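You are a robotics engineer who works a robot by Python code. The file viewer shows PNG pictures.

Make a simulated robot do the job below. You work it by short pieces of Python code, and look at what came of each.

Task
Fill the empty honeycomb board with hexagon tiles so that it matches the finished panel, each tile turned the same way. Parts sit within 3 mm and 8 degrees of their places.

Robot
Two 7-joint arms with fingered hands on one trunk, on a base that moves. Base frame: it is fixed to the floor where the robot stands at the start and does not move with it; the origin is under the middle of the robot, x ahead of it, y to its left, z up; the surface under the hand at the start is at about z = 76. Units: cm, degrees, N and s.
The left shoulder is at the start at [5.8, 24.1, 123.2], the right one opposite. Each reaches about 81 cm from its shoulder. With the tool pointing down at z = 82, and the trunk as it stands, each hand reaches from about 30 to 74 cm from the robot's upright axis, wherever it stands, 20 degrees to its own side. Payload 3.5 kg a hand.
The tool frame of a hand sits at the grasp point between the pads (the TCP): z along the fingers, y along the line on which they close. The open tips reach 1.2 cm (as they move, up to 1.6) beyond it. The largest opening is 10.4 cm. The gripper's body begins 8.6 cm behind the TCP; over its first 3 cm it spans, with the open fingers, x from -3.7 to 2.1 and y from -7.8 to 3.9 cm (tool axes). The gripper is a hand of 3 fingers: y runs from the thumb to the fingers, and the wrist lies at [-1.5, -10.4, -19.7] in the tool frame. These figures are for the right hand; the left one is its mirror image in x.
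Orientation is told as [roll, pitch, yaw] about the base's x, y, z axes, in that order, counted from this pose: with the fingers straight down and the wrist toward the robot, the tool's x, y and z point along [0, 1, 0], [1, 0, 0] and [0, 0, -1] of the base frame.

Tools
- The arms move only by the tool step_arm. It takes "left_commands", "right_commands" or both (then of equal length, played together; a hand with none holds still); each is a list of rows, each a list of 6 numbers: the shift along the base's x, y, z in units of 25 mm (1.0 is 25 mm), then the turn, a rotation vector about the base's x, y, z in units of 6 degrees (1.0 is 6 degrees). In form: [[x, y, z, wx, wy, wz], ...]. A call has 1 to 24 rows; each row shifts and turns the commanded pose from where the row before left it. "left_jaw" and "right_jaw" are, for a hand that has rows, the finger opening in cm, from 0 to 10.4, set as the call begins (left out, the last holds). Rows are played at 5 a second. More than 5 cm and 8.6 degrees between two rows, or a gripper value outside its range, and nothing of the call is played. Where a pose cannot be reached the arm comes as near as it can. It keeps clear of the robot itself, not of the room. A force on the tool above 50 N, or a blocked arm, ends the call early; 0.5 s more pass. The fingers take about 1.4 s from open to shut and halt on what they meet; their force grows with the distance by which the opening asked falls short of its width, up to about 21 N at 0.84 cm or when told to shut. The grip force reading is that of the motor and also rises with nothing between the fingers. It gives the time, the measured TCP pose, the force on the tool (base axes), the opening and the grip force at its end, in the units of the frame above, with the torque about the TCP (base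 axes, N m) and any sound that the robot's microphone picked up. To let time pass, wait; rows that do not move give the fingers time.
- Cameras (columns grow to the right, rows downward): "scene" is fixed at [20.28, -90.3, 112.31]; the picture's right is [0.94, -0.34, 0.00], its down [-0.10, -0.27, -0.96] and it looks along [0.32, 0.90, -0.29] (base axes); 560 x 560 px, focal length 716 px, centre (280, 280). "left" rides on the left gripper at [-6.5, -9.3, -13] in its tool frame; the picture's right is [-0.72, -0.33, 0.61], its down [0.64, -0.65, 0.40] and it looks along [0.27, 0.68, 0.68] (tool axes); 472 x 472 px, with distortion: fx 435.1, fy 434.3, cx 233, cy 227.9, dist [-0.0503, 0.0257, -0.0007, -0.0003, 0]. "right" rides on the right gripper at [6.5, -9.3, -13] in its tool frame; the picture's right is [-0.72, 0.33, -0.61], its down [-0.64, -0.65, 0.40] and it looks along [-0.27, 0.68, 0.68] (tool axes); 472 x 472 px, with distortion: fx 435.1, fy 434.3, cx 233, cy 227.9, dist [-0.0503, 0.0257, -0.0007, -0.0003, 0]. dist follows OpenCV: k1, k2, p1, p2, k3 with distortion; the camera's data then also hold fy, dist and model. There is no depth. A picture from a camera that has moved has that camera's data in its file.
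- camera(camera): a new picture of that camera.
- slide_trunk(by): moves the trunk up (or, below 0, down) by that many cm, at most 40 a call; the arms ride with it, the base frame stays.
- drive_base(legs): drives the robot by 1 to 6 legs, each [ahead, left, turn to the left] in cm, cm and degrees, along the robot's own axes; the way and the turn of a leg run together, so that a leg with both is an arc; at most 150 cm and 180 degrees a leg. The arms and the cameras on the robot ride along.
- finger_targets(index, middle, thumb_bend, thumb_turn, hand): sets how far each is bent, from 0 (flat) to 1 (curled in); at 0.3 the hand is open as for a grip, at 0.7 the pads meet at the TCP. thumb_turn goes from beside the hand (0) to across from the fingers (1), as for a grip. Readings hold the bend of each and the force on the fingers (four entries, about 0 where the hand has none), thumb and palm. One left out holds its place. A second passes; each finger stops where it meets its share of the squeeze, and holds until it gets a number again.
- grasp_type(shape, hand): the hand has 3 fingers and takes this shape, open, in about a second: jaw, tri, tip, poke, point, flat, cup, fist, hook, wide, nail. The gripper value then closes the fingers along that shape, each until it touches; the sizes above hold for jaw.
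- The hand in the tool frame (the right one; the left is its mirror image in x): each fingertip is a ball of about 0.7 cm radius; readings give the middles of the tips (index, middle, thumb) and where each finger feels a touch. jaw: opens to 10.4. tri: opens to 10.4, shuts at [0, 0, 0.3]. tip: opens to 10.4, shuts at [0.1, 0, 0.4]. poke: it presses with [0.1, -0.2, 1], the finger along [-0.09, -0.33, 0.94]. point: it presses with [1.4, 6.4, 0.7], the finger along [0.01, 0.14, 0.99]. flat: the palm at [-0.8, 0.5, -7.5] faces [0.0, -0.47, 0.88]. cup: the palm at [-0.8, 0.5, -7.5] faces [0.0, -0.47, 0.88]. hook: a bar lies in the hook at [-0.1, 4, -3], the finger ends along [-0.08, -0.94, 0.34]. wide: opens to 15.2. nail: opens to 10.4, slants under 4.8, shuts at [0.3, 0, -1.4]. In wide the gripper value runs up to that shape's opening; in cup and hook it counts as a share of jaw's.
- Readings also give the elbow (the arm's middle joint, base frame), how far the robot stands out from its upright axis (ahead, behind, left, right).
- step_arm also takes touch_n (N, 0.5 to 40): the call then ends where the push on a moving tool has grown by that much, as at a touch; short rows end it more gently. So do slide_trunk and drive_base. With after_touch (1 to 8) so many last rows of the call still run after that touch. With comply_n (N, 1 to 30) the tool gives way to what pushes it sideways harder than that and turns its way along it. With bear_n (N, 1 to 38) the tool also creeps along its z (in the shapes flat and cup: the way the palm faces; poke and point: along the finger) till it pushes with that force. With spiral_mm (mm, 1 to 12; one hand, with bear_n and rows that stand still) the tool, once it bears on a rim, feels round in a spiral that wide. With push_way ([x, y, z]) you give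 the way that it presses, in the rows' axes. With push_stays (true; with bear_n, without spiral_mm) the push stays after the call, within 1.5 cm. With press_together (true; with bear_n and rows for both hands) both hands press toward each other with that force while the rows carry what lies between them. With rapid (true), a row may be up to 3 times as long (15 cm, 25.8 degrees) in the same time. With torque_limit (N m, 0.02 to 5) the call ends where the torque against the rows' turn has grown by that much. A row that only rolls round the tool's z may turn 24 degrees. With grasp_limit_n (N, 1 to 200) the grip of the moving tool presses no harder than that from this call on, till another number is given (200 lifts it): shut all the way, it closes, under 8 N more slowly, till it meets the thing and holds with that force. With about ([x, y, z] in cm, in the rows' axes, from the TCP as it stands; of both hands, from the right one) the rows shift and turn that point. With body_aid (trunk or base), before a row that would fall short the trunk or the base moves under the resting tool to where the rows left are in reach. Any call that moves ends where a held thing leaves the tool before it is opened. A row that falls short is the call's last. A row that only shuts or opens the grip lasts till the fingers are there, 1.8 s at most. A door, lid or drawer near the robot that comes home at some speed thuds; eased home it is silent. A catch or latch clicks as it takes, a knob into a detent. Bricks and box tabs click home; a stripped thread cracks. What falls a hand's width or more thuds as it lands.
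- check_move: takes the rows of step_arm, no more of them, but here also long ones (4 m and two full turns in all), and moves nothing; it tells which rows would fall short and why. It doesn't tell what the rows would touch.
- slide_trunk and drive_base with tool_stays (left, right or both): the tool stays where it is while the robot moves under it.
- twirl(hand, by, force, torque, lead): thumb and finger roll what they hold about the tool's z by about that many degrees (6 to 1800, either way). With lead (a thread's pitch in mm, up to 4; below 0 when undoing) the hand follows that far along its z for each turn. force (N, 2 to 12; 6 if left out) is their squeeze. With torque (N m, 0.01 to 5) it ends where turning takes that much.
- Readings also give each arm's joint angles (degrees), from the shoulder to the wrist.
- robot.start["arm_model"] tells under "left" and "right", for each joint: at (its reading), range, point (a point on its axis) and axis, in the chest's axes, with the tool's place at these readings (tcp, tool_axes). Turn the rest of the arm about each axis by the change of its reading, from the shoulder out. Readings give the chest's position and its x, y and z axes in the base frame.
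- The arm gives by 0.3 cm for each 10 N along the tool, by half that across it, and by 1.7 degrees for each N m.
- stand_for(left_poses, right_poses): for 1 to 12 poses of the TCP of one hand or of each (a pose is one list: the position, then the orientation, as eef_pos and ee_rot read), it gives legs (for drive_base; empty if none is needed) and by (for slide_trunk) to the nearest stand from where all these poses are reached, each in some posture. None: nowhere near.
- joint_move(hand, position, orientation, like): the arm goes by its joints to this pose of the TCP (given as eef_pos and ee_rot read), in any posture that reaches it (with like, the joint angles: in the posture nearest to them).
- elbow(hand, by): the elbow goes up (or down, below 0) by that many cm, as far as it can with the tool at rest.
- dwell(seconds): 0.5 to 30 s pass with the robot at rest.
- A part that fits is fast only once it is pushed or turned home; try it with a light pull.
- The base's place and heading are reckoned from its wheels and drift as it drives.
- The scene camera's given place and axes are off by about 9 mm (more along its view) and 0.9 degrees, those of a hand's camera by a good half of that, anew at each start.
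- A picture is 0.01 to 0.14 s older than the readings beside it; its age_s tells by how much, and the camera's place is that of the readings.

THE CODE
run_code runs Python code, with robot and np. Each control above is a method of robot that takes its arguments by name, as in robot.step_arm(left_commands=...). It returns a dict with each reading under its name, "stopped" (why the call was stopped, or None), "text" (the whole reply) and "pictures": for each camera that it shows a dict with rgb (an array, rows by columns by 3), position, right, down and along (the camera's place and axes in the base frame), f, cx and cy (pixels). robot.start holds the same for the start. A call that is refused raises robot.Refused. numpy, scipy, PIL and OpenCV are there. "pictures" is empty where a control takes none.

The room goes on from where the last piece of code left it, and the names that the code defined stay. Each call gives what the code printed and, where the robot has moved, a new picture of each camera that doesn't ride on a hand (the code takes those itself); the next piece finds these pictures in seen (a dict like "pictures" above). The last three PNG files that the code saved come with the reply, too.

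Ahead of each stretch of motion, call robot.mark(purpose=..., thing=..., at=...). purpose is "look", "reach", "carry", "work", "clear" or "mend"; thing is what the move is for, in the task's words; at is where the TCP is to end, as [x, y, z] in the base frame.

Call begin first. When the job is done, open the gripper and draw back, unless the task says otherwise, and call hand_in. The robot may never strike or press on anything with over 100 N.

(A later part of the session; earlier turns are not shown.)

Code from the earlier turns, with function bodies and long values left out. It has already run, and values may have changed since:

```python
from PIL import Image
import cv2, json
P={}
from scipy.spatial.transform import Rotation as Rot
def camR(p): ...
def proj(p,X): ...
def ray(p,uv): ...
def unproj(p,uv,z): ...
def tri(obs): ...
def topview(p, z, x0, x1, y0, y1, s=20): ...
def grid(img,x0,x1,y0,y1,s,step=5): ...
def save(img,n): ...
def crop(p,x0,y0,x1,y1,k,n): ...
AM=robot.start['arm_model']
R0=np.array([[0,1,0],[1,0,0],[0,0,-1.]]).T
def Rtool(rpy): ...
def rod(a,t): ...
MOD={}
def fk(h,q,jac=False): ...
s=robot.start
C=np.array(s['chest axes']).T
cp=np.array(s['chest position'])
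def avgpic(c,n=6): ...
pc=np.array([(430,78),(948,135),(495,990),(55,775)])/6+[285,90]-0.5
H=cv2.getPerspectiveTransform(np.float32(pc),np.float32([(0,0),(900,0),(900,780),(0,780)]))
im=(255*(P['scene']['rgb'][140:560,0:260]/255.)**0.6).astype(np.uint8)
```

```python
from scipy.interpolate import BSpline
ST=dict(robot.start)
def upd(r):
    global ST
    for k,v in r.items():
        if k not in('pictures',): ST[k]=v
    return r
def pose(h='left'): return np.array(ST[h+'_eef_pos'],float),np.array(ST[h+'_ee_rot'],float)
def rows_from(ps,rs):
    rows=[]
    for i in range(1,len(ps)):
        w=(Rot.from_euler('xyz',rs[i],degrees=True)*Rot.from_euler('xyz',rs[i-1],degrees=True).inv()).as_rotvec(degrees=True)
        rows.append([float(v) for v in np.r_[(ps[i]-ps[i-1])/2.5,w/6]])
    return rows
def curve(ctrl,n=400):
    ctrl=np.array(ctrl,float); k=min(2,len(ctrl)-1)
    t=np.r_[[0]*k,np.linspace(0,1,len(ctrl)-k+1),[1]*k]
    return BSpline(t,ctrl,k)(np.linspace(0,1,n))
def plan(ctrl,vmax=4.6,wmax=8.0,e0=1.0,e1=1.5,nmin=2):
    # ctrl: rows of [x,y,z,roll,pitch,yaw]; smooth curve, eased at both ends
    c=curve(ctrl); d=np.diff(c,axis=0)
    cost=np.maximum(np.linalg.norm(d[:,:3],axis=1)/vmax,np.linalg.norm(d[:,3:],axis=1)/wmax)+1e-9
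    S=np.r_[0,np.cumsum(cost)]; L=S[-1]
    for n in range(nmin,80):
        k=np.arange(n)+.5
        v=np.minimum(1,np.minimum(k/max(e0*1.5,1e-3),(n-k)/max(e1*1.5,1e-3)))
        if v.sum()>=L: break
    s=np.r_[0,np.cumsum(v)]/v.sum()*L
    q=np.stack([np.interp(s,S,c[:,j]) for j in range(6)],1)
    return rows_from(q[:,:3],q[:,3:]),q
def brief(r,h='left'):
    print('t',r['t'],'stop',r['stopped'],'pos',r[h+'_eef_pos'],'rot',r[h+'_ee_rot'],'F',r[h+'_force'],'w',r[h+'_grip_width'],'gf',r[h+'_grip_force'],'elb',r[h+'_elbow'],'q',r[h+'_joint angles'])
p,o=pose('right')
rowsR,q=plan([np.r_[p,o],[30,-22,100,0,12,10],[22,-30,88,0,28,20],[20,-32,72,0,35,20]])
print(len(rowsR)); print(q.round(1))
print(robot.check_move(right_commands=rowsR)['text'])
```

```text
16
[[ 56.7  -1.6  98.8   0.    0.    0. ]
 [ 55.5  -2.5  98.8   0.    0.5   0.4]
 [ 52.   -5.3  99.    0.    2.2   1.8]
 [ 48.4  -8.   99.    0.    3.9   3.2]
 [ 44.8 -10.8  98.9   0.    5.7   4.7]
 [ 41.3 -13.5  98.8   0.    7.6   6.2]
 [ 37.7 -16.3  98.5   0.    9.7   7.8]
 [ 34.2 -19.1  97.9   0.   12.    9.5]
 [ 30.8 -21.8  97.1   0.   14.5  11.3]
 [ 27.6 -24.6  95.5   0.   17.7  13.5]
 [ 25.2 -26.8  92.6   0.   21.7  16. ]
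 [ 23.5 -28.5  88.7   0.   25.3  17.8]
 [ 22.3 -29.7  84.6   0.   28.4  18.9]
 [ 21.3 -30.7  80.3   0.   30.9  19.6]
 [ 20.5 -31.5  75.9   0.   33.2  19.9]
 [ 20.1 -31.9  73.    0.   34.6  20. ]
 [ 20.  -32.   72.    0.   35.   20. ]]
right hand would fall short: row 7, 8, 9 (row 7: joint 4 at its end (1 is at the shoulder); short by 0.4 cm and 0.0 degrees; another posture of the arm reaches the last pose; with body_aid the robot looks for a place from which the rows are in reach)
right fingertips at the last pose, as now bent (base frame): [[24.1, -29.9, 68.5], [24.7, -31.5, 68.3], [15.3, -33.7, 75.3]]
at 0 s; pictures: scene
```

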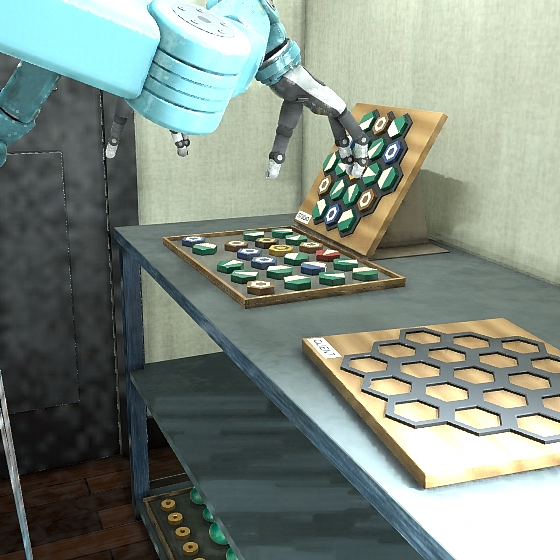

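```python
def sub1(a,p,q):
    p=p-a*(a@p); q=q-a*(a@q); return np.arctan2(a@np.cross(p,q),p@q)
def sub2(a1,a2,p,q):
    d=a1@a2; al=(d*(a2@p)-a1@q)/(d*d-1); be=(d*(a1@q)-a2@p)/(d*d-1); cr=np.cross(a1,a2)
    g=(p@p-al*al-be*be-2*al*be*d)/(cr@cr)
    if g<0: return []
    return [(sub1(a1,z,q),sub1(a2,p,z)) for z in (al*a1+be*a2+s*np.sqrt(g)*cr for s in(1,-1))]
wrap=lambda a:(np.asarray(a)+180)%360-180
_m=MOD['left']; _S=_m['pt'][1]; _W=_m['pt'][5]; _E=_m['pt'][3]
_q4=np.linspace(12,144,200); _d4=np.array([np.linalg.norm(_E+rod(_m['ax'][3],np.radians(a-_m['at'][3]))@(_W-_E)-_S) for a in _q4])
def ik_all(p,T,step=15):
    m=_m; a=m['ax']; Rw=T@m['T'].T; W=p-Rw@(m['tcp']-_W); d=np.linalg.norm(W-_S)
    if d>_d4.max() or d<_d4.min(): return [],d
    q4=np.interp(-d,-_d4,_q4); R4=rod(a[3],np.radians(q4-m['at'][3])); w=_E+R4@(_W-_E)-_S; out=[]
    for q3 in np.arange(-140,141,step):
        R3=rod(a[2],np.radians(q3-m['at'][2]))
        for t1,t2 in sub2(a[0],a[1],R3@w,W-_S):
            q1=wrap(np.degrees(t1)+m['at'][0]); q2=wrap(np.degrees(t2)+m['at'][1])
            if not(-66<q1<170 and -23<q2<147): continue
            Ra=rod(a[0],t1)@rod(a[1],t2)@R3; Rr=(Ra@R4).T@Rw
            for t5,t6 in sub2(a[4],a[5],a[6],Rr@a[6]):
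                R7=(rod(a[4],t5)@rod(a[5],t6)).T@Rr; v=np.cross(a[6],a[5]); t7=sub1(a[6],v,R7@v)
                q=np.array([q1,q2,q3,q4,*wrap(np.degrees([t5,t6,t7])+m['at'][4:])])
                mg=np.minimum(q-m['rng'][:,0],m['rng'][:,1]-q).min()
                if mg>0 and q[5]<0: out.append((mg,q,_S+Ra@(_E-_S)))
    return out,d
def Rz(a): return rod(np.array([0,0,1.]),np.radians(a))
def yawrange(xyz,Cc,cpp):
    s=''
    for y in range(-180,181,15):
        o,d=ik_all(Cc.T@(np.array(xyz)-cpp),Cc.T@Rtool([0,0,y]),20)
        o=[x for x in o if x[0]>5 and (Cc@x[2]+cpp)[2]>92]
        s+=('#' if o and d<57.3 else '.')+('|' if y in(-105,-15,75) else '')
    return s
print(_d4.max())
for bx,by,hd,dz in [(9,-6,-55,-10),(10,-10,-45,-10),(7,-8,-50,-12),(14,-8,-45,-8)]:
    Cc=Rz(hd)@C; cpp=Rz(hd)@cp+[bx,by,dz]; print(bx,by,hd,dz,(Cc@_S+cpp).round(1))
    for xyz in [(72,48,77.5),(50,46,77.5),(74,16,77.5),(54,14,77.5),(78,-33,79),(78,-21,79),(67,-39,79),(57,-32,79),(57,-20,79),(68,-14,79)]:
        print('  ',xyz,yawrange(xyz,Cc,cpp))
rowsR,q=plan([np.r_[p,o],[38,-26,93,0,10,10],[24,-33,85,0,26,20],[20,-32,72,0,35,20]])
print(robot.check_move(right_commands=rowsR)['text'])
```

```text
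58.288448039848824
9 -6 -55 -10 [ 32.    3.1 113.1]
   (72, 48, 77.5) ......|......|######|##.....
   (50, 46, 77.5) ###...|..####|######|#######
   (74, 16, 77.5) ######|######|######|#######
   (54, 14, 77.5) ######|#####.|......|#######
   (78, -33, 79) ......|######|###...|.......
   (78, -21, 79) ....##|######|######|.......
   (67, -39, 79) ....##|######|####..|.......
   (57, -32, 79) ######|######|####..|.######
   (57, -20, 79) ######|######|###...|#######
   (68, -14, 79) ######|######|#####.|.######
10 -10 -45 -10 [ 31.1   3.  113.1]
   (72, 48, 77.5) ......|......|.#####|##.....
   (50, 46, 77.5) ###...|..####|######|#######
   (74, 16, 77.5) #..###|######|######|#######
   (54, 14, 77.5) ######|#####.|......|#######
   (78, -33, 79) ......|######|###...|.......
   (78, -21, 79) .....#|######|######|.......
   (67, -39, 79) ....##|######|###...|.......
   (57, -32, 79) ######|######|#####.|..#####
   (57, -20, 79) ######|######|###...|#######
   (68, -14, 79) ######|######|######|.######
7 -8 -50 -12 [ 29.1   3.1 111.1]
   (72, 48, 77.5) ......|......|.#####|#......
   (50, 46, 77.5) ##....|..####|######|#######
   (74, 16, 77.5) .....#|######|######|######.
   (54, 14, 77.5) #####.|.##.#.|......|#######
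   (78, -33, 79) ......|.#####|###...|.......
   (78, -21, 79) .....#|######|#####.|.......
   (67, -39, 79) ....##|######|###...|.......
   (57, -32, 79) ######|######|#####.|..#####
   (57, -20, 79) ######|######|####..|.######
   (68, -14, 79) ######|######|######|.######
14 -8 -45 -8 [ 35.1   5.  115.1]
   (72, 48, 77.5) ......|......|######|###....
   (50, 46, 77.5) ######|######|######|#######
   (74, 16, 77.5) ######|######|######|#######
   (54, 14, 77.5) ######|#####.|......|.######
   (78, -33, 79) ......|######|###...|.......
   (78, -21, 79) ....##|######|######|.......
   (67, -39, 79) ....##|######|###...|.......
   (57, -32, 79) ######|######|####..|.######
   (57, -20, 79) ######|######|##...#|#######
   (68, -14, 79) ######|######|#####.|..#####
every row is in reach
right fingertips at the last pose, as now bent (base frame): [[24.0, -29.9, 68.4], [24.6, -31.5, 68.3], [15.3, -33.7, 75.2]]
at 0 s; pictures: scene
```

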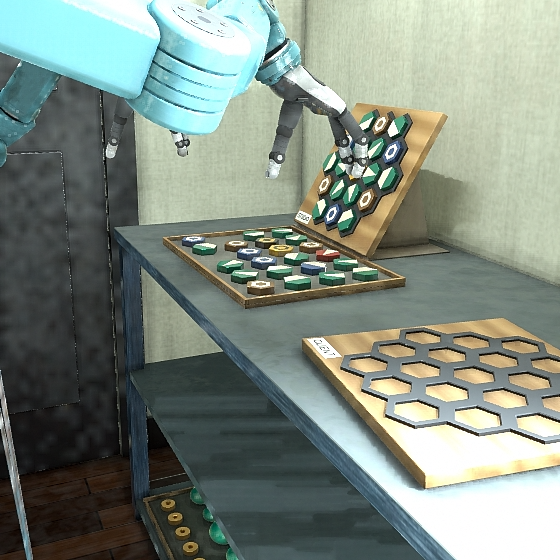

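```python
robot.mark(purpose='clear',thing='honeycomb board (unused right hand drawn out of the way)',at=[20,-32,72])
r=upd(robot.step_arm(right_commands=rowsR)); brief(r,'right'); print(r['stands out'],r['chest position'], list(r['pictures']))
P1={c:avgpic(c,3) for c in ['scene','right']}
save(cv2.warpPerspective(P1['scene']['rgb'],H,(900,780),flags=cv2.INTER_CUBIC),'a.png')
crop(P1['right'],0,0,472,472,2,'b.png')
save(grid(topview(P1['right'],25,-20,60,-60,30,10),-20,60,-60,30,10,10),'c.png')
```

```text
t 3.5 stop None pos [19.9, -32.12, 72.04] rot [-0.1, 35.0, 19.9] F [0.8, 0.8, 0.4] w 10.41 gf 0.2 elb [10.73, -51.17, 111.48] q [26.7, 69.4, -78.1, 117.7, 37.1, -55.8, 42.6]
[46.5, 24.0, 48.8, 58.1] [3.84, 0.06, 123.53] []
at 4 s; pictures: scene, a.png, b.png, c.png
```

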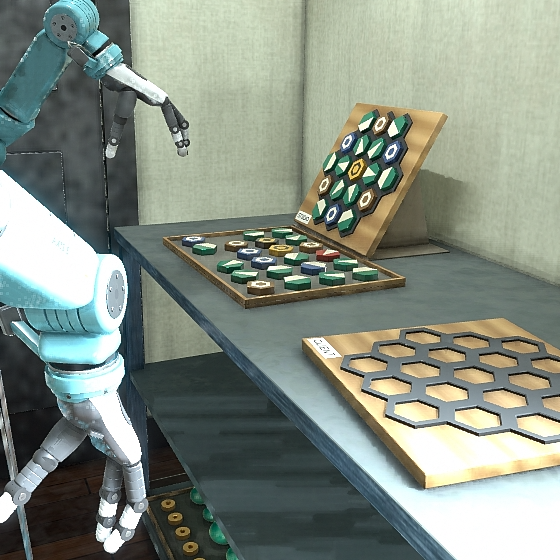

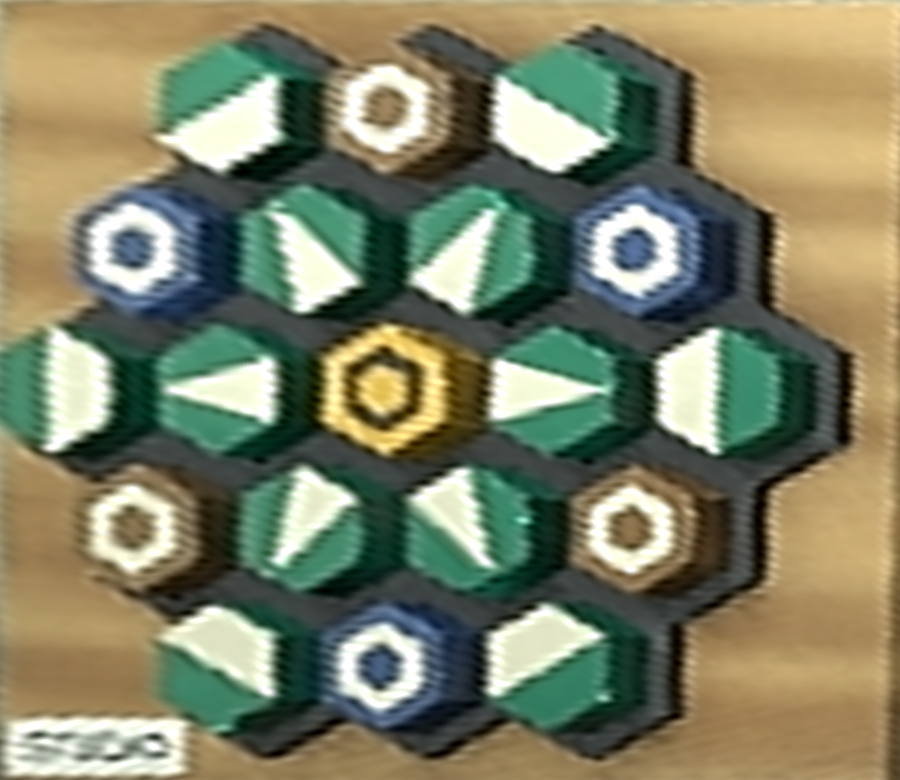

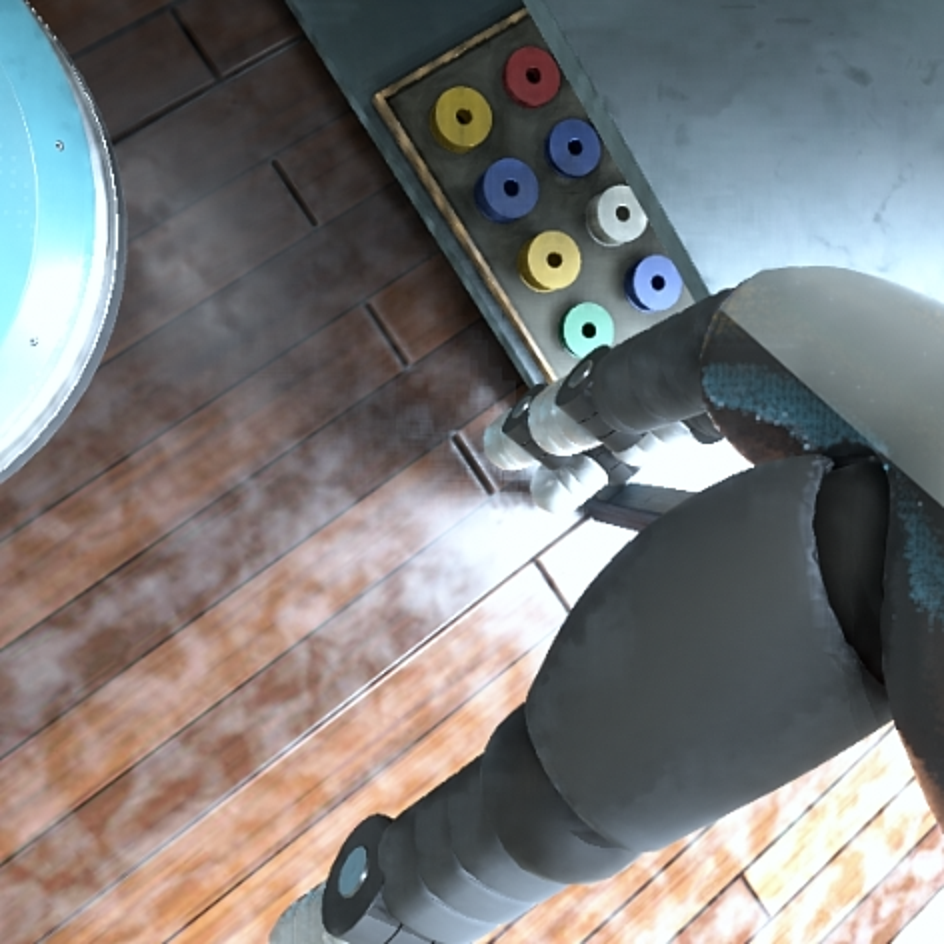

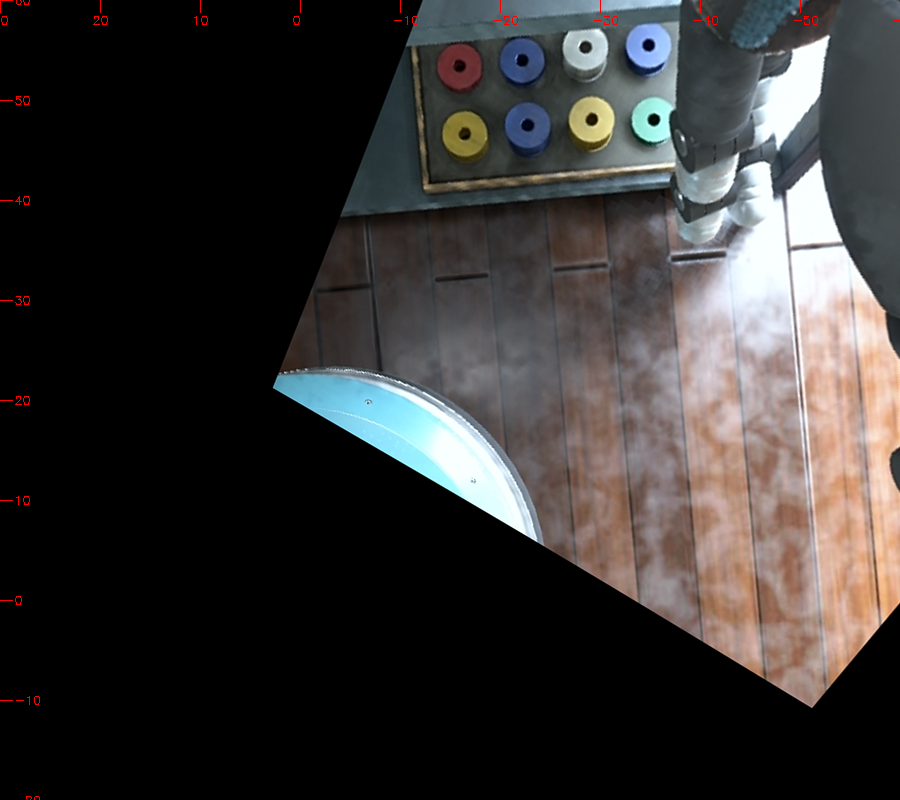

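```python
VIEWS=[]
def snap(tag,n=3):
    ims=[]
    for i in range(n):
        r=upd(robot.camera(camera='left')); p=r['pictures']['left']; ims.append(p['rgb'].astype(float))
    p=dict(p); p['rgb']=np.mean(ims,0).round().astype(np.uint8)
    p['tcp'],p['rpy']=pose(); p['tag']=tag; p['tips']=np.array(ST['left_fingertips']); VIEWS.append(p); return p
robot.mark(purpose='reach',thing='hexagon tiles (stand from which tray and board are both in reach)',at=[56,-19,89.5])
r=upd(robot.drive_base(legs=[[13.1,-6.3,-45]])); brief(r); print(r['robot x, y, heading'],r['chest position'],r['chest axes'])
v0=snap('b0')
r=upd(robot.slide_trunk(by=-9)); brief(r); print(r['robot x, y, heading'],r['chest position'],r['chest axes'])
v1=snap('b1')
print((np.array(ST['chest axes']).T@_S+ST['chest position']).round(1),_d4.min())
crop(v0,0,0,472,472,2,'a.png');crop(v1,0,0,472,472,2,'b.png')
```

```text
t 6.1 stop None pos [56.21, -16.86, 98.48] rot [0.0, 0.1, -42.9] F [0.2, 0.1, 0.3] w 10.35 gf 0.0 elb [47.13, 11.8, 99.43] q [14.9, 36.0, -4.2, 143.7, 30.1, -106.0, 32.0]
[9.57, -10.28, -42.9] [12.36, -12.7, 123.52] [[0.728, -0.6775, -0.1047], [0.6812, 0.7321, -0.0005], [0.077, -0.0709, 0.9945]]
t 7.8 stop None pos [56.72, -17.46, 87.15] rot [-0.1, 4.0, -42.9] F [0.2, 0.4, -1.2] w 10.35 gf 0.1 elb [48.35, 11.86, 90.63] q [15.4, 38.6, -5.3, 144.0, 31.6, -104.7, 34.5]
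[9.58, -10.3, -43.0] [14.29, -14.63, 114.55] [[0.7197, -0.6703, -0.1809], [0.6815, 0.7318, 0.0], [0.1324, -0.1233, 0.9835]]
[ 32.1   1.6 114.2] 23.486061776933617
at 8 s; pictures: scene, a.png, b.png
```

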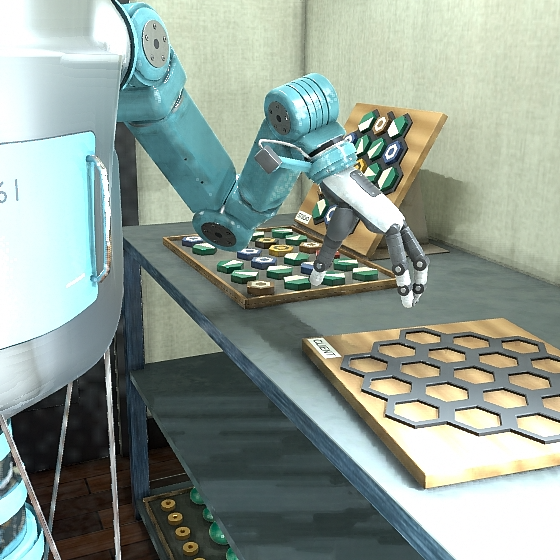

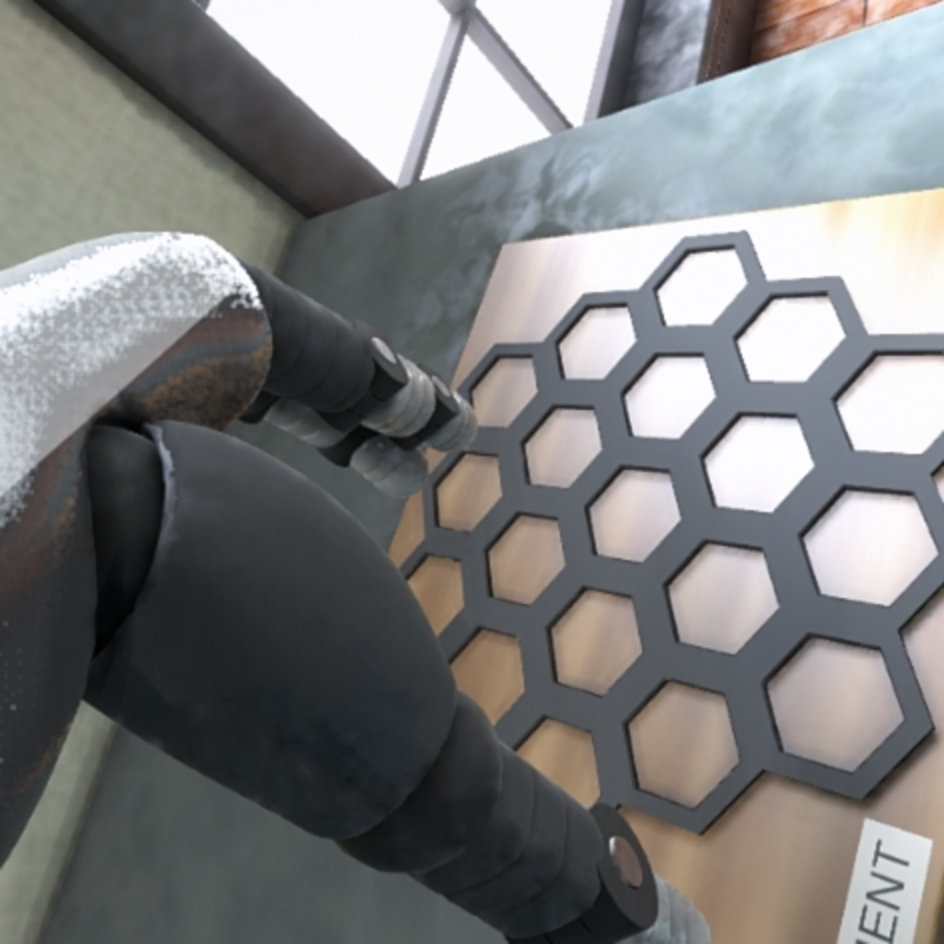

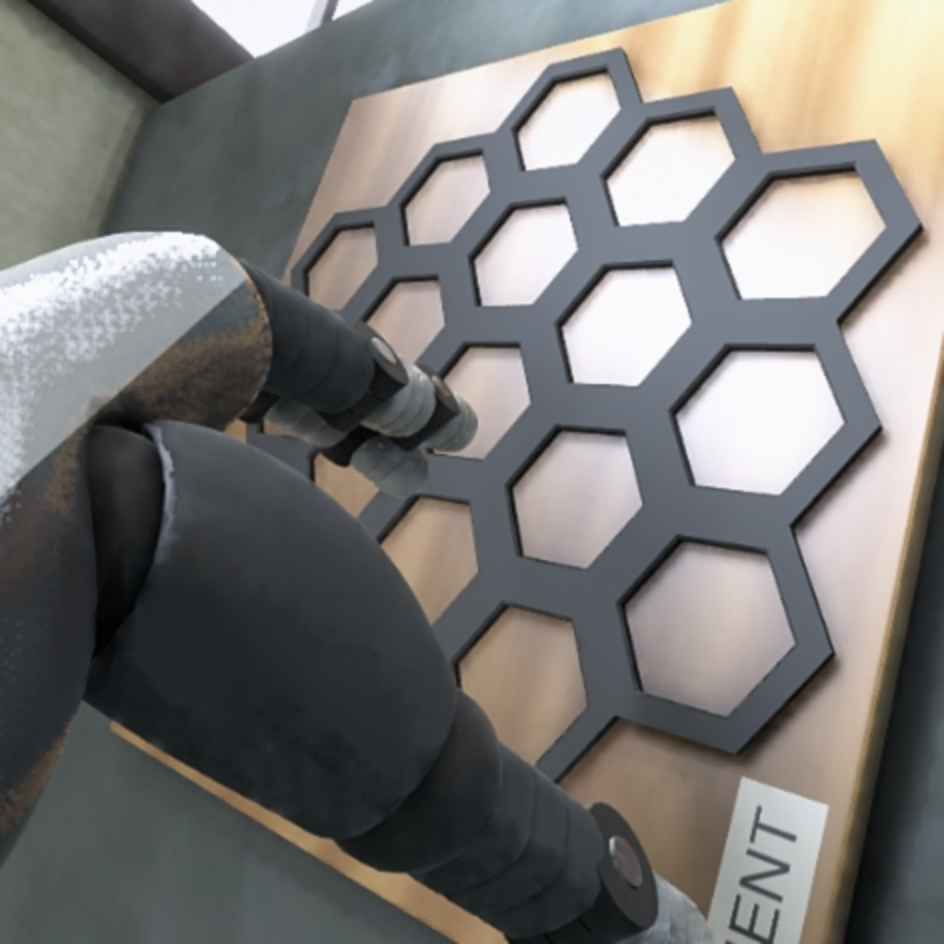

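```python
from scipy.optimize import least_squares
from scipy.ndimage import map_coordinates, gaussian_filter1d
def polymask(polys,dil=4):
    m=np.zeros((472,472),np.uint8)
    for pl in polys: cv2.fillPoly(m,[np.int32(np.array(pl)/2)],1)
    return cv2.dilate(m,np.ones((2*dil+1,2*dil+1),np.uint8))>0
M_OPEN=polymask([[(0,268),(100,238),(200,228),(250,262),(350,322),(440,375),(478,410),(472,445),(428,452),(424,495),(390,497),(330,465),(245,425),(310,480),(400,570),(460,690),(510,750),(590,805),(620,802),(660,872),(712,920),(712,944),(505,944),(410,878),(330,840),(88,690),(0,870)]])
for v in VIEWS: v['mask']=M_OPEN
def dirv(a): a=np.radians(a); return np.stack([np.cos(a),np.sin(a)],-1)
# cells: name -> (radius in pitches, angle)
CELLS={'c':(0,0)}
for a in range(30,360,60): CELLS[f'w{a}']=(1,a); CELLS[f'h{a}']=(2,a)
for a in range(0,360,60): CELLS[f'r{a}']=(3**.5,a)
G=dict(bx=67.6,by=-26.8,byaw=-2.,pitch=6.2,ca=2.28,zt=78.0,zf=77.7,c0=0,c1=0,c2=0,c3=0,c4=0,c5=0)
def cellxy(n,g=None):
    g=g or G; r,a=CELLS[n]; return np.array([g['bx'],g['by']])+g['pitch']*r*dirv(a+g['byaw'])
def cam(v,g=None,dv=None):
    g=g or G; R=camR(v); c=np.array([g[f'c{i}'] for i in range(6)],float)
    Rn=Rot.from_rotvec(c[3:],degrees=True).as_matrix()@R; pos=v['position']+c[:3]@R
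    if dv is not None:
        Q=Rot.from_rotvec(dv[3:],degrees=True).as_matrix(); Rn=Rn@Q.T; pos=v['tcp']+Q@(pos-v['tcp'])+dv[:3]
    p=dict(v); p.update(position=pos,right=Rn[0],down=Rn[1],along=Rn[2]); return p
def board_pts(meta,g):
    # meta: cols r,a,edge angle,t,top?
    r,a,e,t,top=meta.T
    c=np.array([g['bx'],g['by']])+g['pitch']*r[:,None]*dirv(a+g['byaw'])
    xy=c+g['ca']*(dirv(e+g['byaw'])+t[:,None]*np.tan(np.pi/6)*dirv(e+g['byaw']+90))
    return np.c_[xy,np.where(top>0,g['zt'],g['zf'])]
def search(img,uv,n,rad,mask,signed=None,minG=4):
    s=np.arange(-rad-2,rad+2.01,.25); pts=uv[:,None,:]+s[None,:,None]*n[:,None,:]
    tn=np.stack([-n[:,1],n[:,0]],1); pr=0
    for k in(-1,0,1):
        q=pts+k*tn[:,None,:]
        pr=pr+np.stack([map_coordinates(img[...,c].astype(float),[q[...,1],q[...,0]],order=1,mode='nearest') for c in range(3)],-1)/3
    d=gaussian_filter1d(pr,2.5,axis=1,order=1)*4
    gm=np.linalg.norm(d,axis=2)/3**.5 if signed is None else signed*d.mean(2)
    gm[:,:8]=0; gm[:,-8:]=0
    i=np.clip(gm.argmax(1),1,len(s)-2); k=np.arange(len(uv)); a,b,c=gm[k,i-1],gm[k,i],gm[k,i+1]
    off=s[i]+.25*np.clip(.5*(a-c)/(a-2*b+c-1e-9),-1,1)
    ok=(b>minG)&(np.abs(off)<rad-.3)&(uv.min(1)>rad+3)&(uv.max(1)<469-rad)
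    m=uv+off[:,None]*n
    for w in (uv,m):
        ii=np.clip(w.round().astype(int),0,471); ok&=~mask[ii[:,1],ii[:,0]]
    return m,ok,b
def board_meas(v,rad,cells=None):
    p=cam(v,dv=v.get('dv')); meta=[]
    for n in (cells or v.get('cells') or CELLS):
        r,a=CELLS[n]; c=cellxy(n)
        for e in range(30,360,60):
            nn=dirv(e+G['byaw']); facing=(p['position'][:2]-(c+G['ca']*nn))@nn
            for t in(-.6,-.3,0,.3,.6): meta.append((r,a,e,t,facing>0))
    meta=np.array(meta,float); X=board_pts(meta,G); uv=proj(p,X)
    tg=proj(p,X+.05*np.c_[dirv(meta[:,2]+G['byaw']+90),0*X[:,0]])-uv; out=proj(p,X+.05*np.c_[dirv(meta[:,2]+G['byaw']),0*X[:,0]])-uv
    n=np.stack([-tg[:,1],tg[:,0]],1); n/=np.linalg.norm(n,axis=1)[:,None]+1e-9; n*=np.sign((n*out).sum(1))[:,None]
    m,ok,b=search(v['rgb'],uv,n,rad,v['mask'],signed=-1,minG=6)
    return meta[ok],m[ok],n[ok]
def fit_board(views,keys,rads):
    for rad in rads:
        ms=[board_meas(v,rad) for v in views]
        def f(x):
            g=dict(G); g.update(zip(keys,x))
            return np.concatenate([((proj(cam(v,g),board_pts(m[0],g))-m[1])*m[2]).sum(1) for v,m in zip(views,ms)])
        s=least_squares(f,[G[k] for k in keys],loss='soft_l1',f_scale=.5); G.update(zip(keys,s.x))
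    print({k:round(float(G[k]),3) for k in keys},len(s.fun),np.median(np.abs(s.fun)).round(2)); return ms
def hexpts(c,ap,yaw,z): return np.c_[np.array(c)+ap/np.cos(np.pi/6)*dirv(yaw+np.arange(0,360,60)),[z]*6]
def draw(v,polys,k=2,pts=None,dv=None):
    p=cam(v,dv=dv); im=cv2.resize(v['rgb'],None,fx=k,fy=k,interpolation=cv2.INTER_CUBIC)
    for X in polys:
        uv=proj(p,X)
        if uv.min()>-2000 and uv.max()<3000: cv2.polylines(im,[np.int32(((uv+.5)*k-.5)*16)],True,(255,0,0),1,cv2.LINE_AA,4)
    if pts is not None:
        for u in pts: cv2.circle(im,tuple(np.int32((u+.5)*k)),1,(0,255,0),-1)
    return im
def bpolys(): return [hexpts(cellxy(n),G['ca'],G['byaw'],G['zt']) for n in CELLS]
print(tri([(v0,(317,258)),(v1,(237,200))]),tri([(v0,(417,351)),(v1,(354,313))]))
print(unproj(v0,[(317,257),(417,351),(351,143)],78))
save(draw(v0,bpolys()),'a.png');save(draw(v1,bpolys()),'b.png')
```

```text
(array([ 66.62764963, -25.97446628,  78.06164506]), [array([-0.3,  0.6]), array([ 0.4, -0.7])]) (array([ 56.50727263, -19.68736343,  77.0278325 ]), [array([-0.3,  1.4]), array([ 0.4, -1.9])])
[[ 66.67611596 -26.15028411  78.        ]
 [ 56.17665438 -19.67295488  78.        ]
 [ 66.28127971 -38.51150978  78.        ]]
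at 8 s; pictures: a.png, b.png
```

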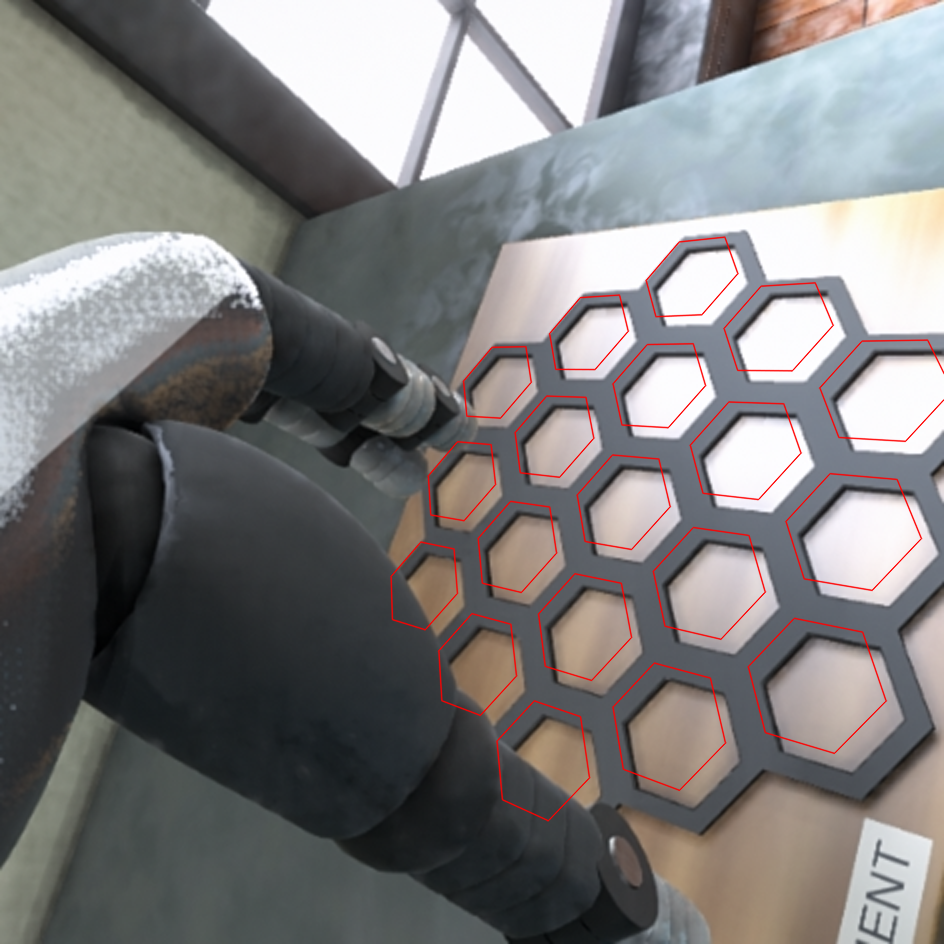

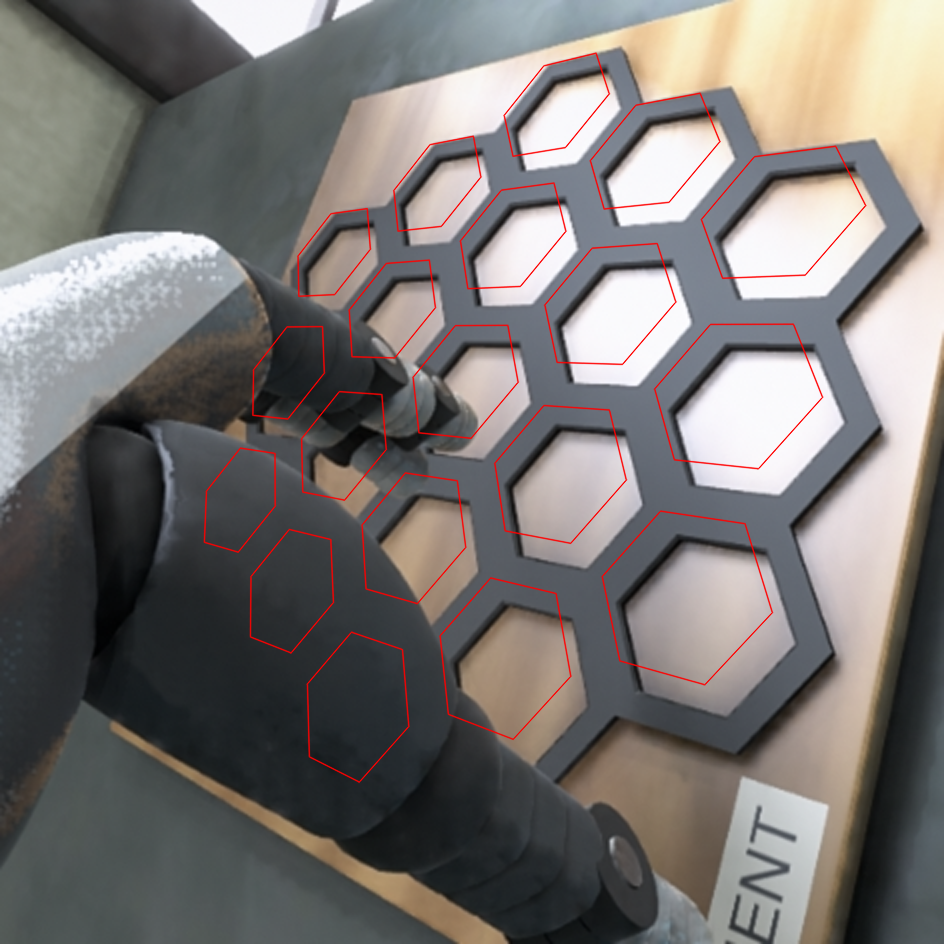

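```python
G.update(bx=66.7,by=-26.1)
def fit_board(views,keys,rads):
    for rad in rads:
        ms=[board_meas(v,rad) for v in views]
        def f(x):
            g=dict(G); g.update(zip(keys,x))
            pri=[g[f'c{i}']/.35*2 for i in range(6)]
            return np.concatenate([((proj(cam(v,g),board_pts(m[0],g))-m[1])*m[2]).sum(1) for v,m in zip(views,ms)]+[pri])
        s=least_squares(f,[G[k] for k in keys],loss='soft_l1',f_scale=.5); G.update(zip(keys,s.x))
    print({k:round(float(G[k]),3) for k in keys},len(s.fun),np.median(np.abs(s.fun)).round(2)); return ms
kb=['bx','by','byaw','pitch','ca','zt','zf']; kc=[f'c{i}' for i in range(6)]
ms=fit_board([v0,v1],kb,[10,6,4])
ms=fit_board([v0,v1],kb+kc,[4,3])
save(draw(v0,bpolys(),pts=ms[0][1]),'a.png');save(draw(v1,bpolys(),pts=ms[1][1]),'b.png')
```

```text
{'bx': 67.478, 'by': -26.439, 'byaw': -1.865, 'pitch': 6.349, 'ca': 2.302, 'zt': 77.125, 'zf': 76.88} 881 0.45
{'bx': 66.273, 'by': -25.855, 'byaw': -2.385, 'pitch': 6.239, 'ca': 2.27, 'zt': 78.633, 'zf': 78.355, 'c0': -0.105, 'c1': -0.043, 'c2': -1.342, 'c3': 0.021, 'c4': -0.021, 'c5': -0.626} 885 0.23
at 8 s; pictures: a.png, b.png
```

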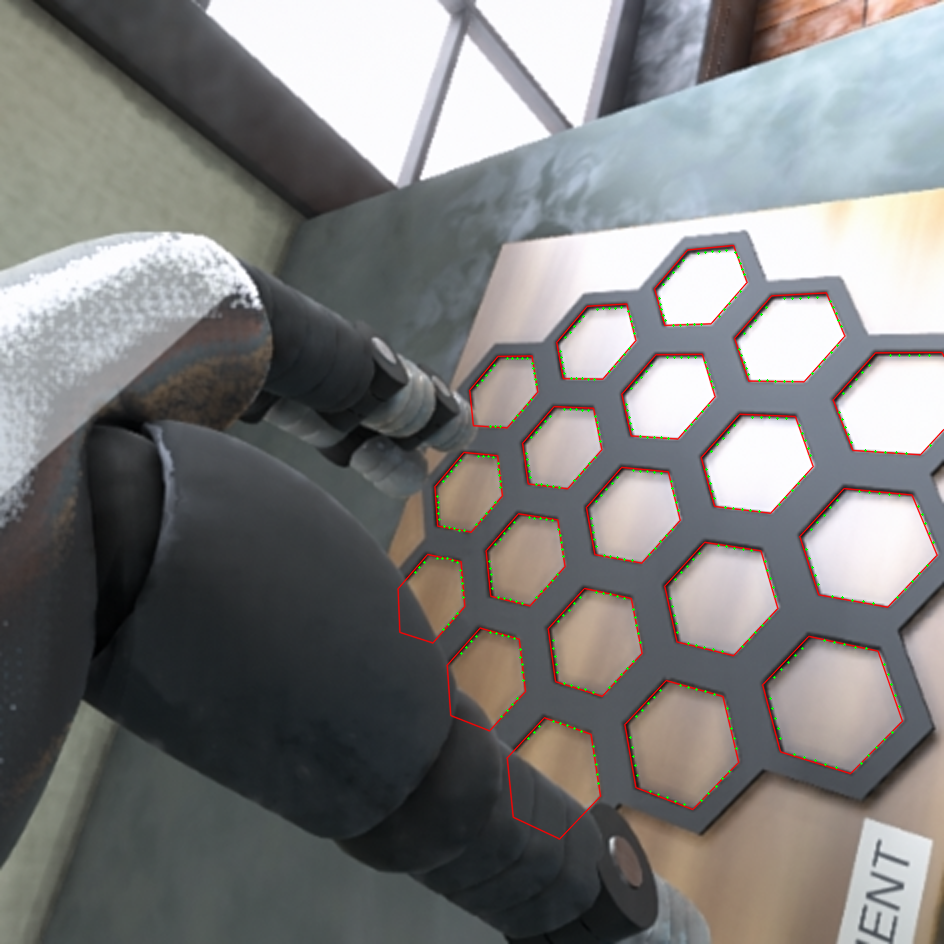

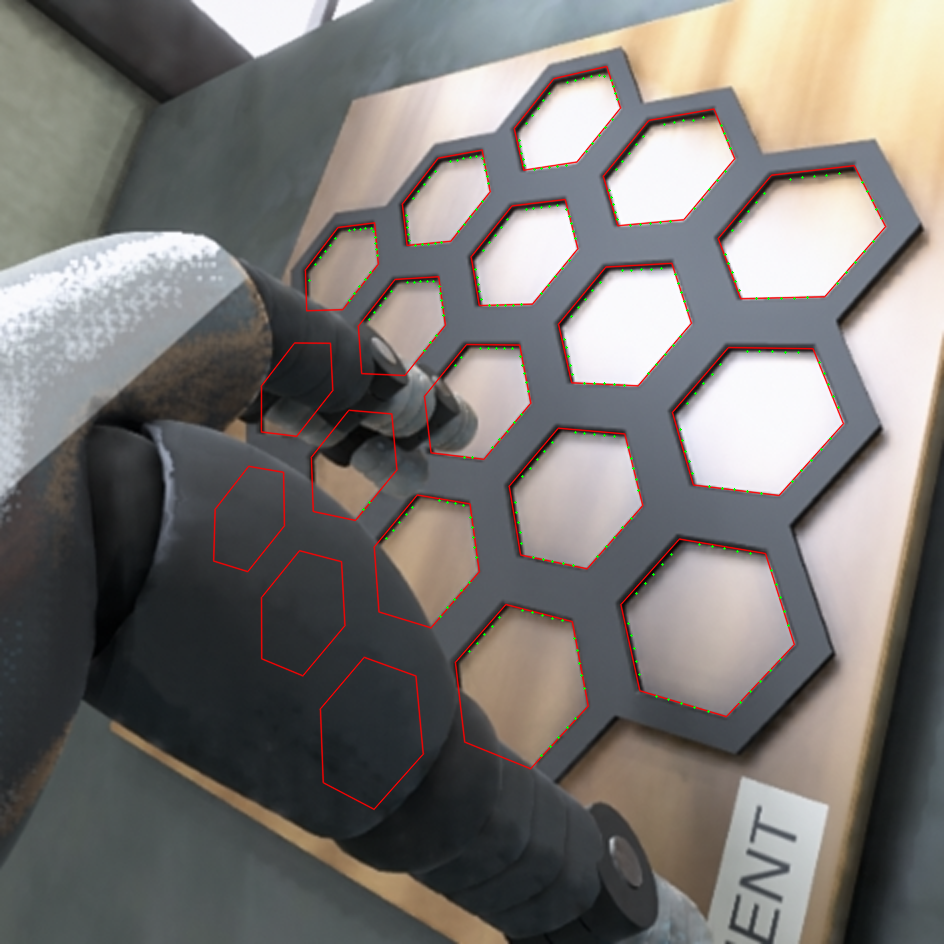

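```python
G.update(ta=2.18,tz=77.8,th=1.2,wa=1.65,ri=.85,ro=1.45)
for k in kc: G[k]=0
# name: kind, colour, x, y, white direction (a flat's normal)
TILES={'A1':['r','brown',54.3,13.9,37],'A2':['w','green',53.5,20.5,-26],'A3':['w','green',52.9,27.2,26],'A5':['w','green',52,40.2,-26],'A6':['r','blue',51.3,47,30],
'B1':['h','green',60.8,14.6,100],'B2':['h','green',60.3,21.3,91],'B3':['r','blue',59.5,27.9,30],'B4':['r','blue',58.8,34.6,30],'B5':['r','brown',58.3,41,30],
'C1':['w','green',67.5,15.4,-25],'C2':['h','blue',66.8,22,30],'C3':['h','green',66.2,28.6,151],'C4':['r','yellow',65.5,35.1,30],'C5':['r','black',65,41.7,30],'C6':['h','green',64.4,48.3,90],
'D1':['h','green',74.2,15.9,92],'D2':['w','green',73.5,22.6,-22],'D3':['w','red',72.9,29.2,38],'D4':['r','brown',72.3,35.8,30],'D5':['w','green',71.7,42.4,35],'D6':['h','green',71,49,90]}
T30=np.tan(np.pi/6)
def tile_local(meta,g):
    # meta: type(0 top edge,1 bottom edge,2 half line,3 wedge side,4 ring in,5 ring out), e, t
    ty,e,t=meta.T; ap=np.select([ty<2,ty==4,ty==5],[g['ta'],g['ri'],g['ro']],0)
    xy=ap[:,None]*(dirv(e)+t[:,None]*T30*dirv(e+90))
    k=ty==2; xy[k]=np.c_[0*t,t*g['ta']/np.cos(np.pi/6)][k]
    k=ty==3; s=(t+1)/2; xy[k]=np.c_[g['ta']*(1-s)-g['wa']*s,np.sign(e)*g['ta']*T30*(1-s)][k]
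    return np.c_[xy,np.where(ty==1,-g['th'],0)]
def tile_pts(meta,g,x,y,a,z=None,tilt=None):
    L=tile_local(meta,g)@Rz(a).T
    if tilt is not None: L=L@Rot.from_rotvec([tilt[0],tilt[1],0],degrees=True).as_matrix().T
    return L+[x,y,g['tz'] if z is None else z]
def tile_meas(v,kind,x,y,a,rad,z=None,mask=None,tilt=None):
    p=cam(v,dv=v.get('dv')); meta=[]; ts=(-.7,-.35,0,.35,.7)
    zz=G['tz'] if z is None else z
    for e in range(0,360,60):
        nn=dirv(e+a); d=p['position']-np.r_[np.array([x,y])+G['ta']*nn,zz]; fc=d[:2]@nn/np.linalg.norm(d)
        white=(kind=='h' and e in(0,60,300)) or (kind=='w' and e==0)
        for t in ts:
            if fc<-.02 or white: meta.append((0,e,t))
            elif fc>.3: meta.append((0,e,t))
            if fc>(.2 if white else .05): meta.append((1,e,t))
        if kind=='r':
            for t in(-.4,.4): meta+= [(4,e,t),(5,e,t),(5,e,0)]
    if kind=='h': meta+=[(2,0,t) for t in np.linspace(-.8,.8,11)]
    if kind=='w': meta+=[(3,s,t) for s in(1,-1) for t in np.linspace(-.7,.5,7)]
    meta=np.array(meta,float); uv=proj(p,tile_pts(meta,G,x,y,a,z,tilt)); tg=proj(p,tile_pts(meta+[0,0,.02],G,x,y,a,z,tilt))-uv
    n=np.stack([-tg[:,1],tg[:,0]],1); n/=np.linalg.norm(n,axis=1)[:,None]+1e-9
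    m,ok,b=search(v['rgb'],uv,n,rad,v['mask'] if mask is None else mask,minG=4)
    return meta[ok],m[ok],n[ok]
def fit_tile(v,name,rads=(5,3,2),upd_=True):
    kind,_,x,y,a=TILES[name]; p=cam(v,dv=v.get('dv'))
    for rad in rads:
        m=tile_meas(v,kind,x,y,a,rad)
        if len(m[0])<18: return None
        s=least_squares(lambda q:((proj(p,tile_pts(m[0],G,*q))-m[1])*m[2]).sum(1),[x,y,a],loss='cauchy',f_scale=max(.5,rad/4)); x,y,a=s.x
    if upd_: TILES[name][2:]=[x,y,a]
    return x,y,a,len(s.fun),np.median(np.abs(s.fun))
def tpolys(names=None):
    o=[]
    for n in (TILES if names is None else names):
        k,_,x,y,a=TILES[n]; o.append(hexpts((x,y),G['ta'],a+30,G['tz'])); o.append(np.array([[x,y,G['tz']],[*(np.array([x,y])+G['ta']*dirv(a)),G['tz']]]))
    return o
vL=dict(P['left']); vL['mask']=M_OPEN; vL['tcp']=np.array(robot.start['left_eef_pos'])
vis=['A1','A2','A3','B1','B2','B3','B4','C1','C2','C3','D1','D2','D3']
for n in vis: fit_tile(vL,n)
for it in range(2):
    ms=[tile_meas(vL,TILES[n][0],*TILES[n][2:],2.5) for n in vis]; ks=['ta','th','wa','ri','ro']
    def f(x):
        g=dict(G); g.update(zip(ks,x)); p=cam(vL)
        return np.concatenate([((proj(p,tile_pts(m[0],g,*x[5+3*i:8+3*i]))-m[1])*m[2]).sum(1) for i,m in enumerate(ms)])
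    s=least_squares(f,[G[k] for k in ks]+sum([TILES[n][2:] for n in vis],[]),loss='soft_l1',f_scale=.5); G.update(zip(ks,s.x))
    for i,n in enumerate(vis): TILES[n][2:]=list(s.x[5+3*i:8+3*i])
print({k:round(G[k],3) for k in ks},np.median(np.abs(s.fun)))
for n in vis: print(n,np.round(TILES[n][2:],2))
im=draw(vL,tpolys(),pts=np.concatenate([m[1] for m in ms]))
tips=np.array(robot.start['left_fingertips'])@Rtool([0,0,0]).T+vL['tcp']
for X in tips:
    u=proj(vL,X); cv2.circle(im,tuple(np.int32((u+.5)*2)),int(2*435*.7/np.linalg.norm(X-vL['position'])),(255,255,0),1)
save(im,'a.png')
save(grid(topview(P1['scene'],77.9,45,85,8,56,20),45,85,8,56,20),'b.png')
crop(P1['scene'],170,222,330,272,8,'c.png')
```

```text
{'ta': np.float64(2.164), 'th': np.float64(1.222), 'wa': np.float64(2.126), 'ri': np.float64(0.832), 'ro': np.float64(1.52)} 0.15437020039781849
A1 [54.21 13.88 41.66]
A2 [ 53.52  20.56 -27.7 ]
A3 [52.84 27.24 30.95]
B1 [ 60.85  14.52 102.84]
B2 [60.18 21.2  92.89]
B3 [59.51 27.92 30.55]
B4 [58.83 34.61 31.39]
C1 [ 67.49  15.22 -21.08]
C2 [66.82 21.9  33.37]
C3 [ 66.17  28.58 149.97]
D1 [74.17 15.87 92.55]
D2 [ 73.48  22.58 -21.39]
D3 [72.8  29.25 39.06]
at 8 s; pictures: a.png, b.png, c.png
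```

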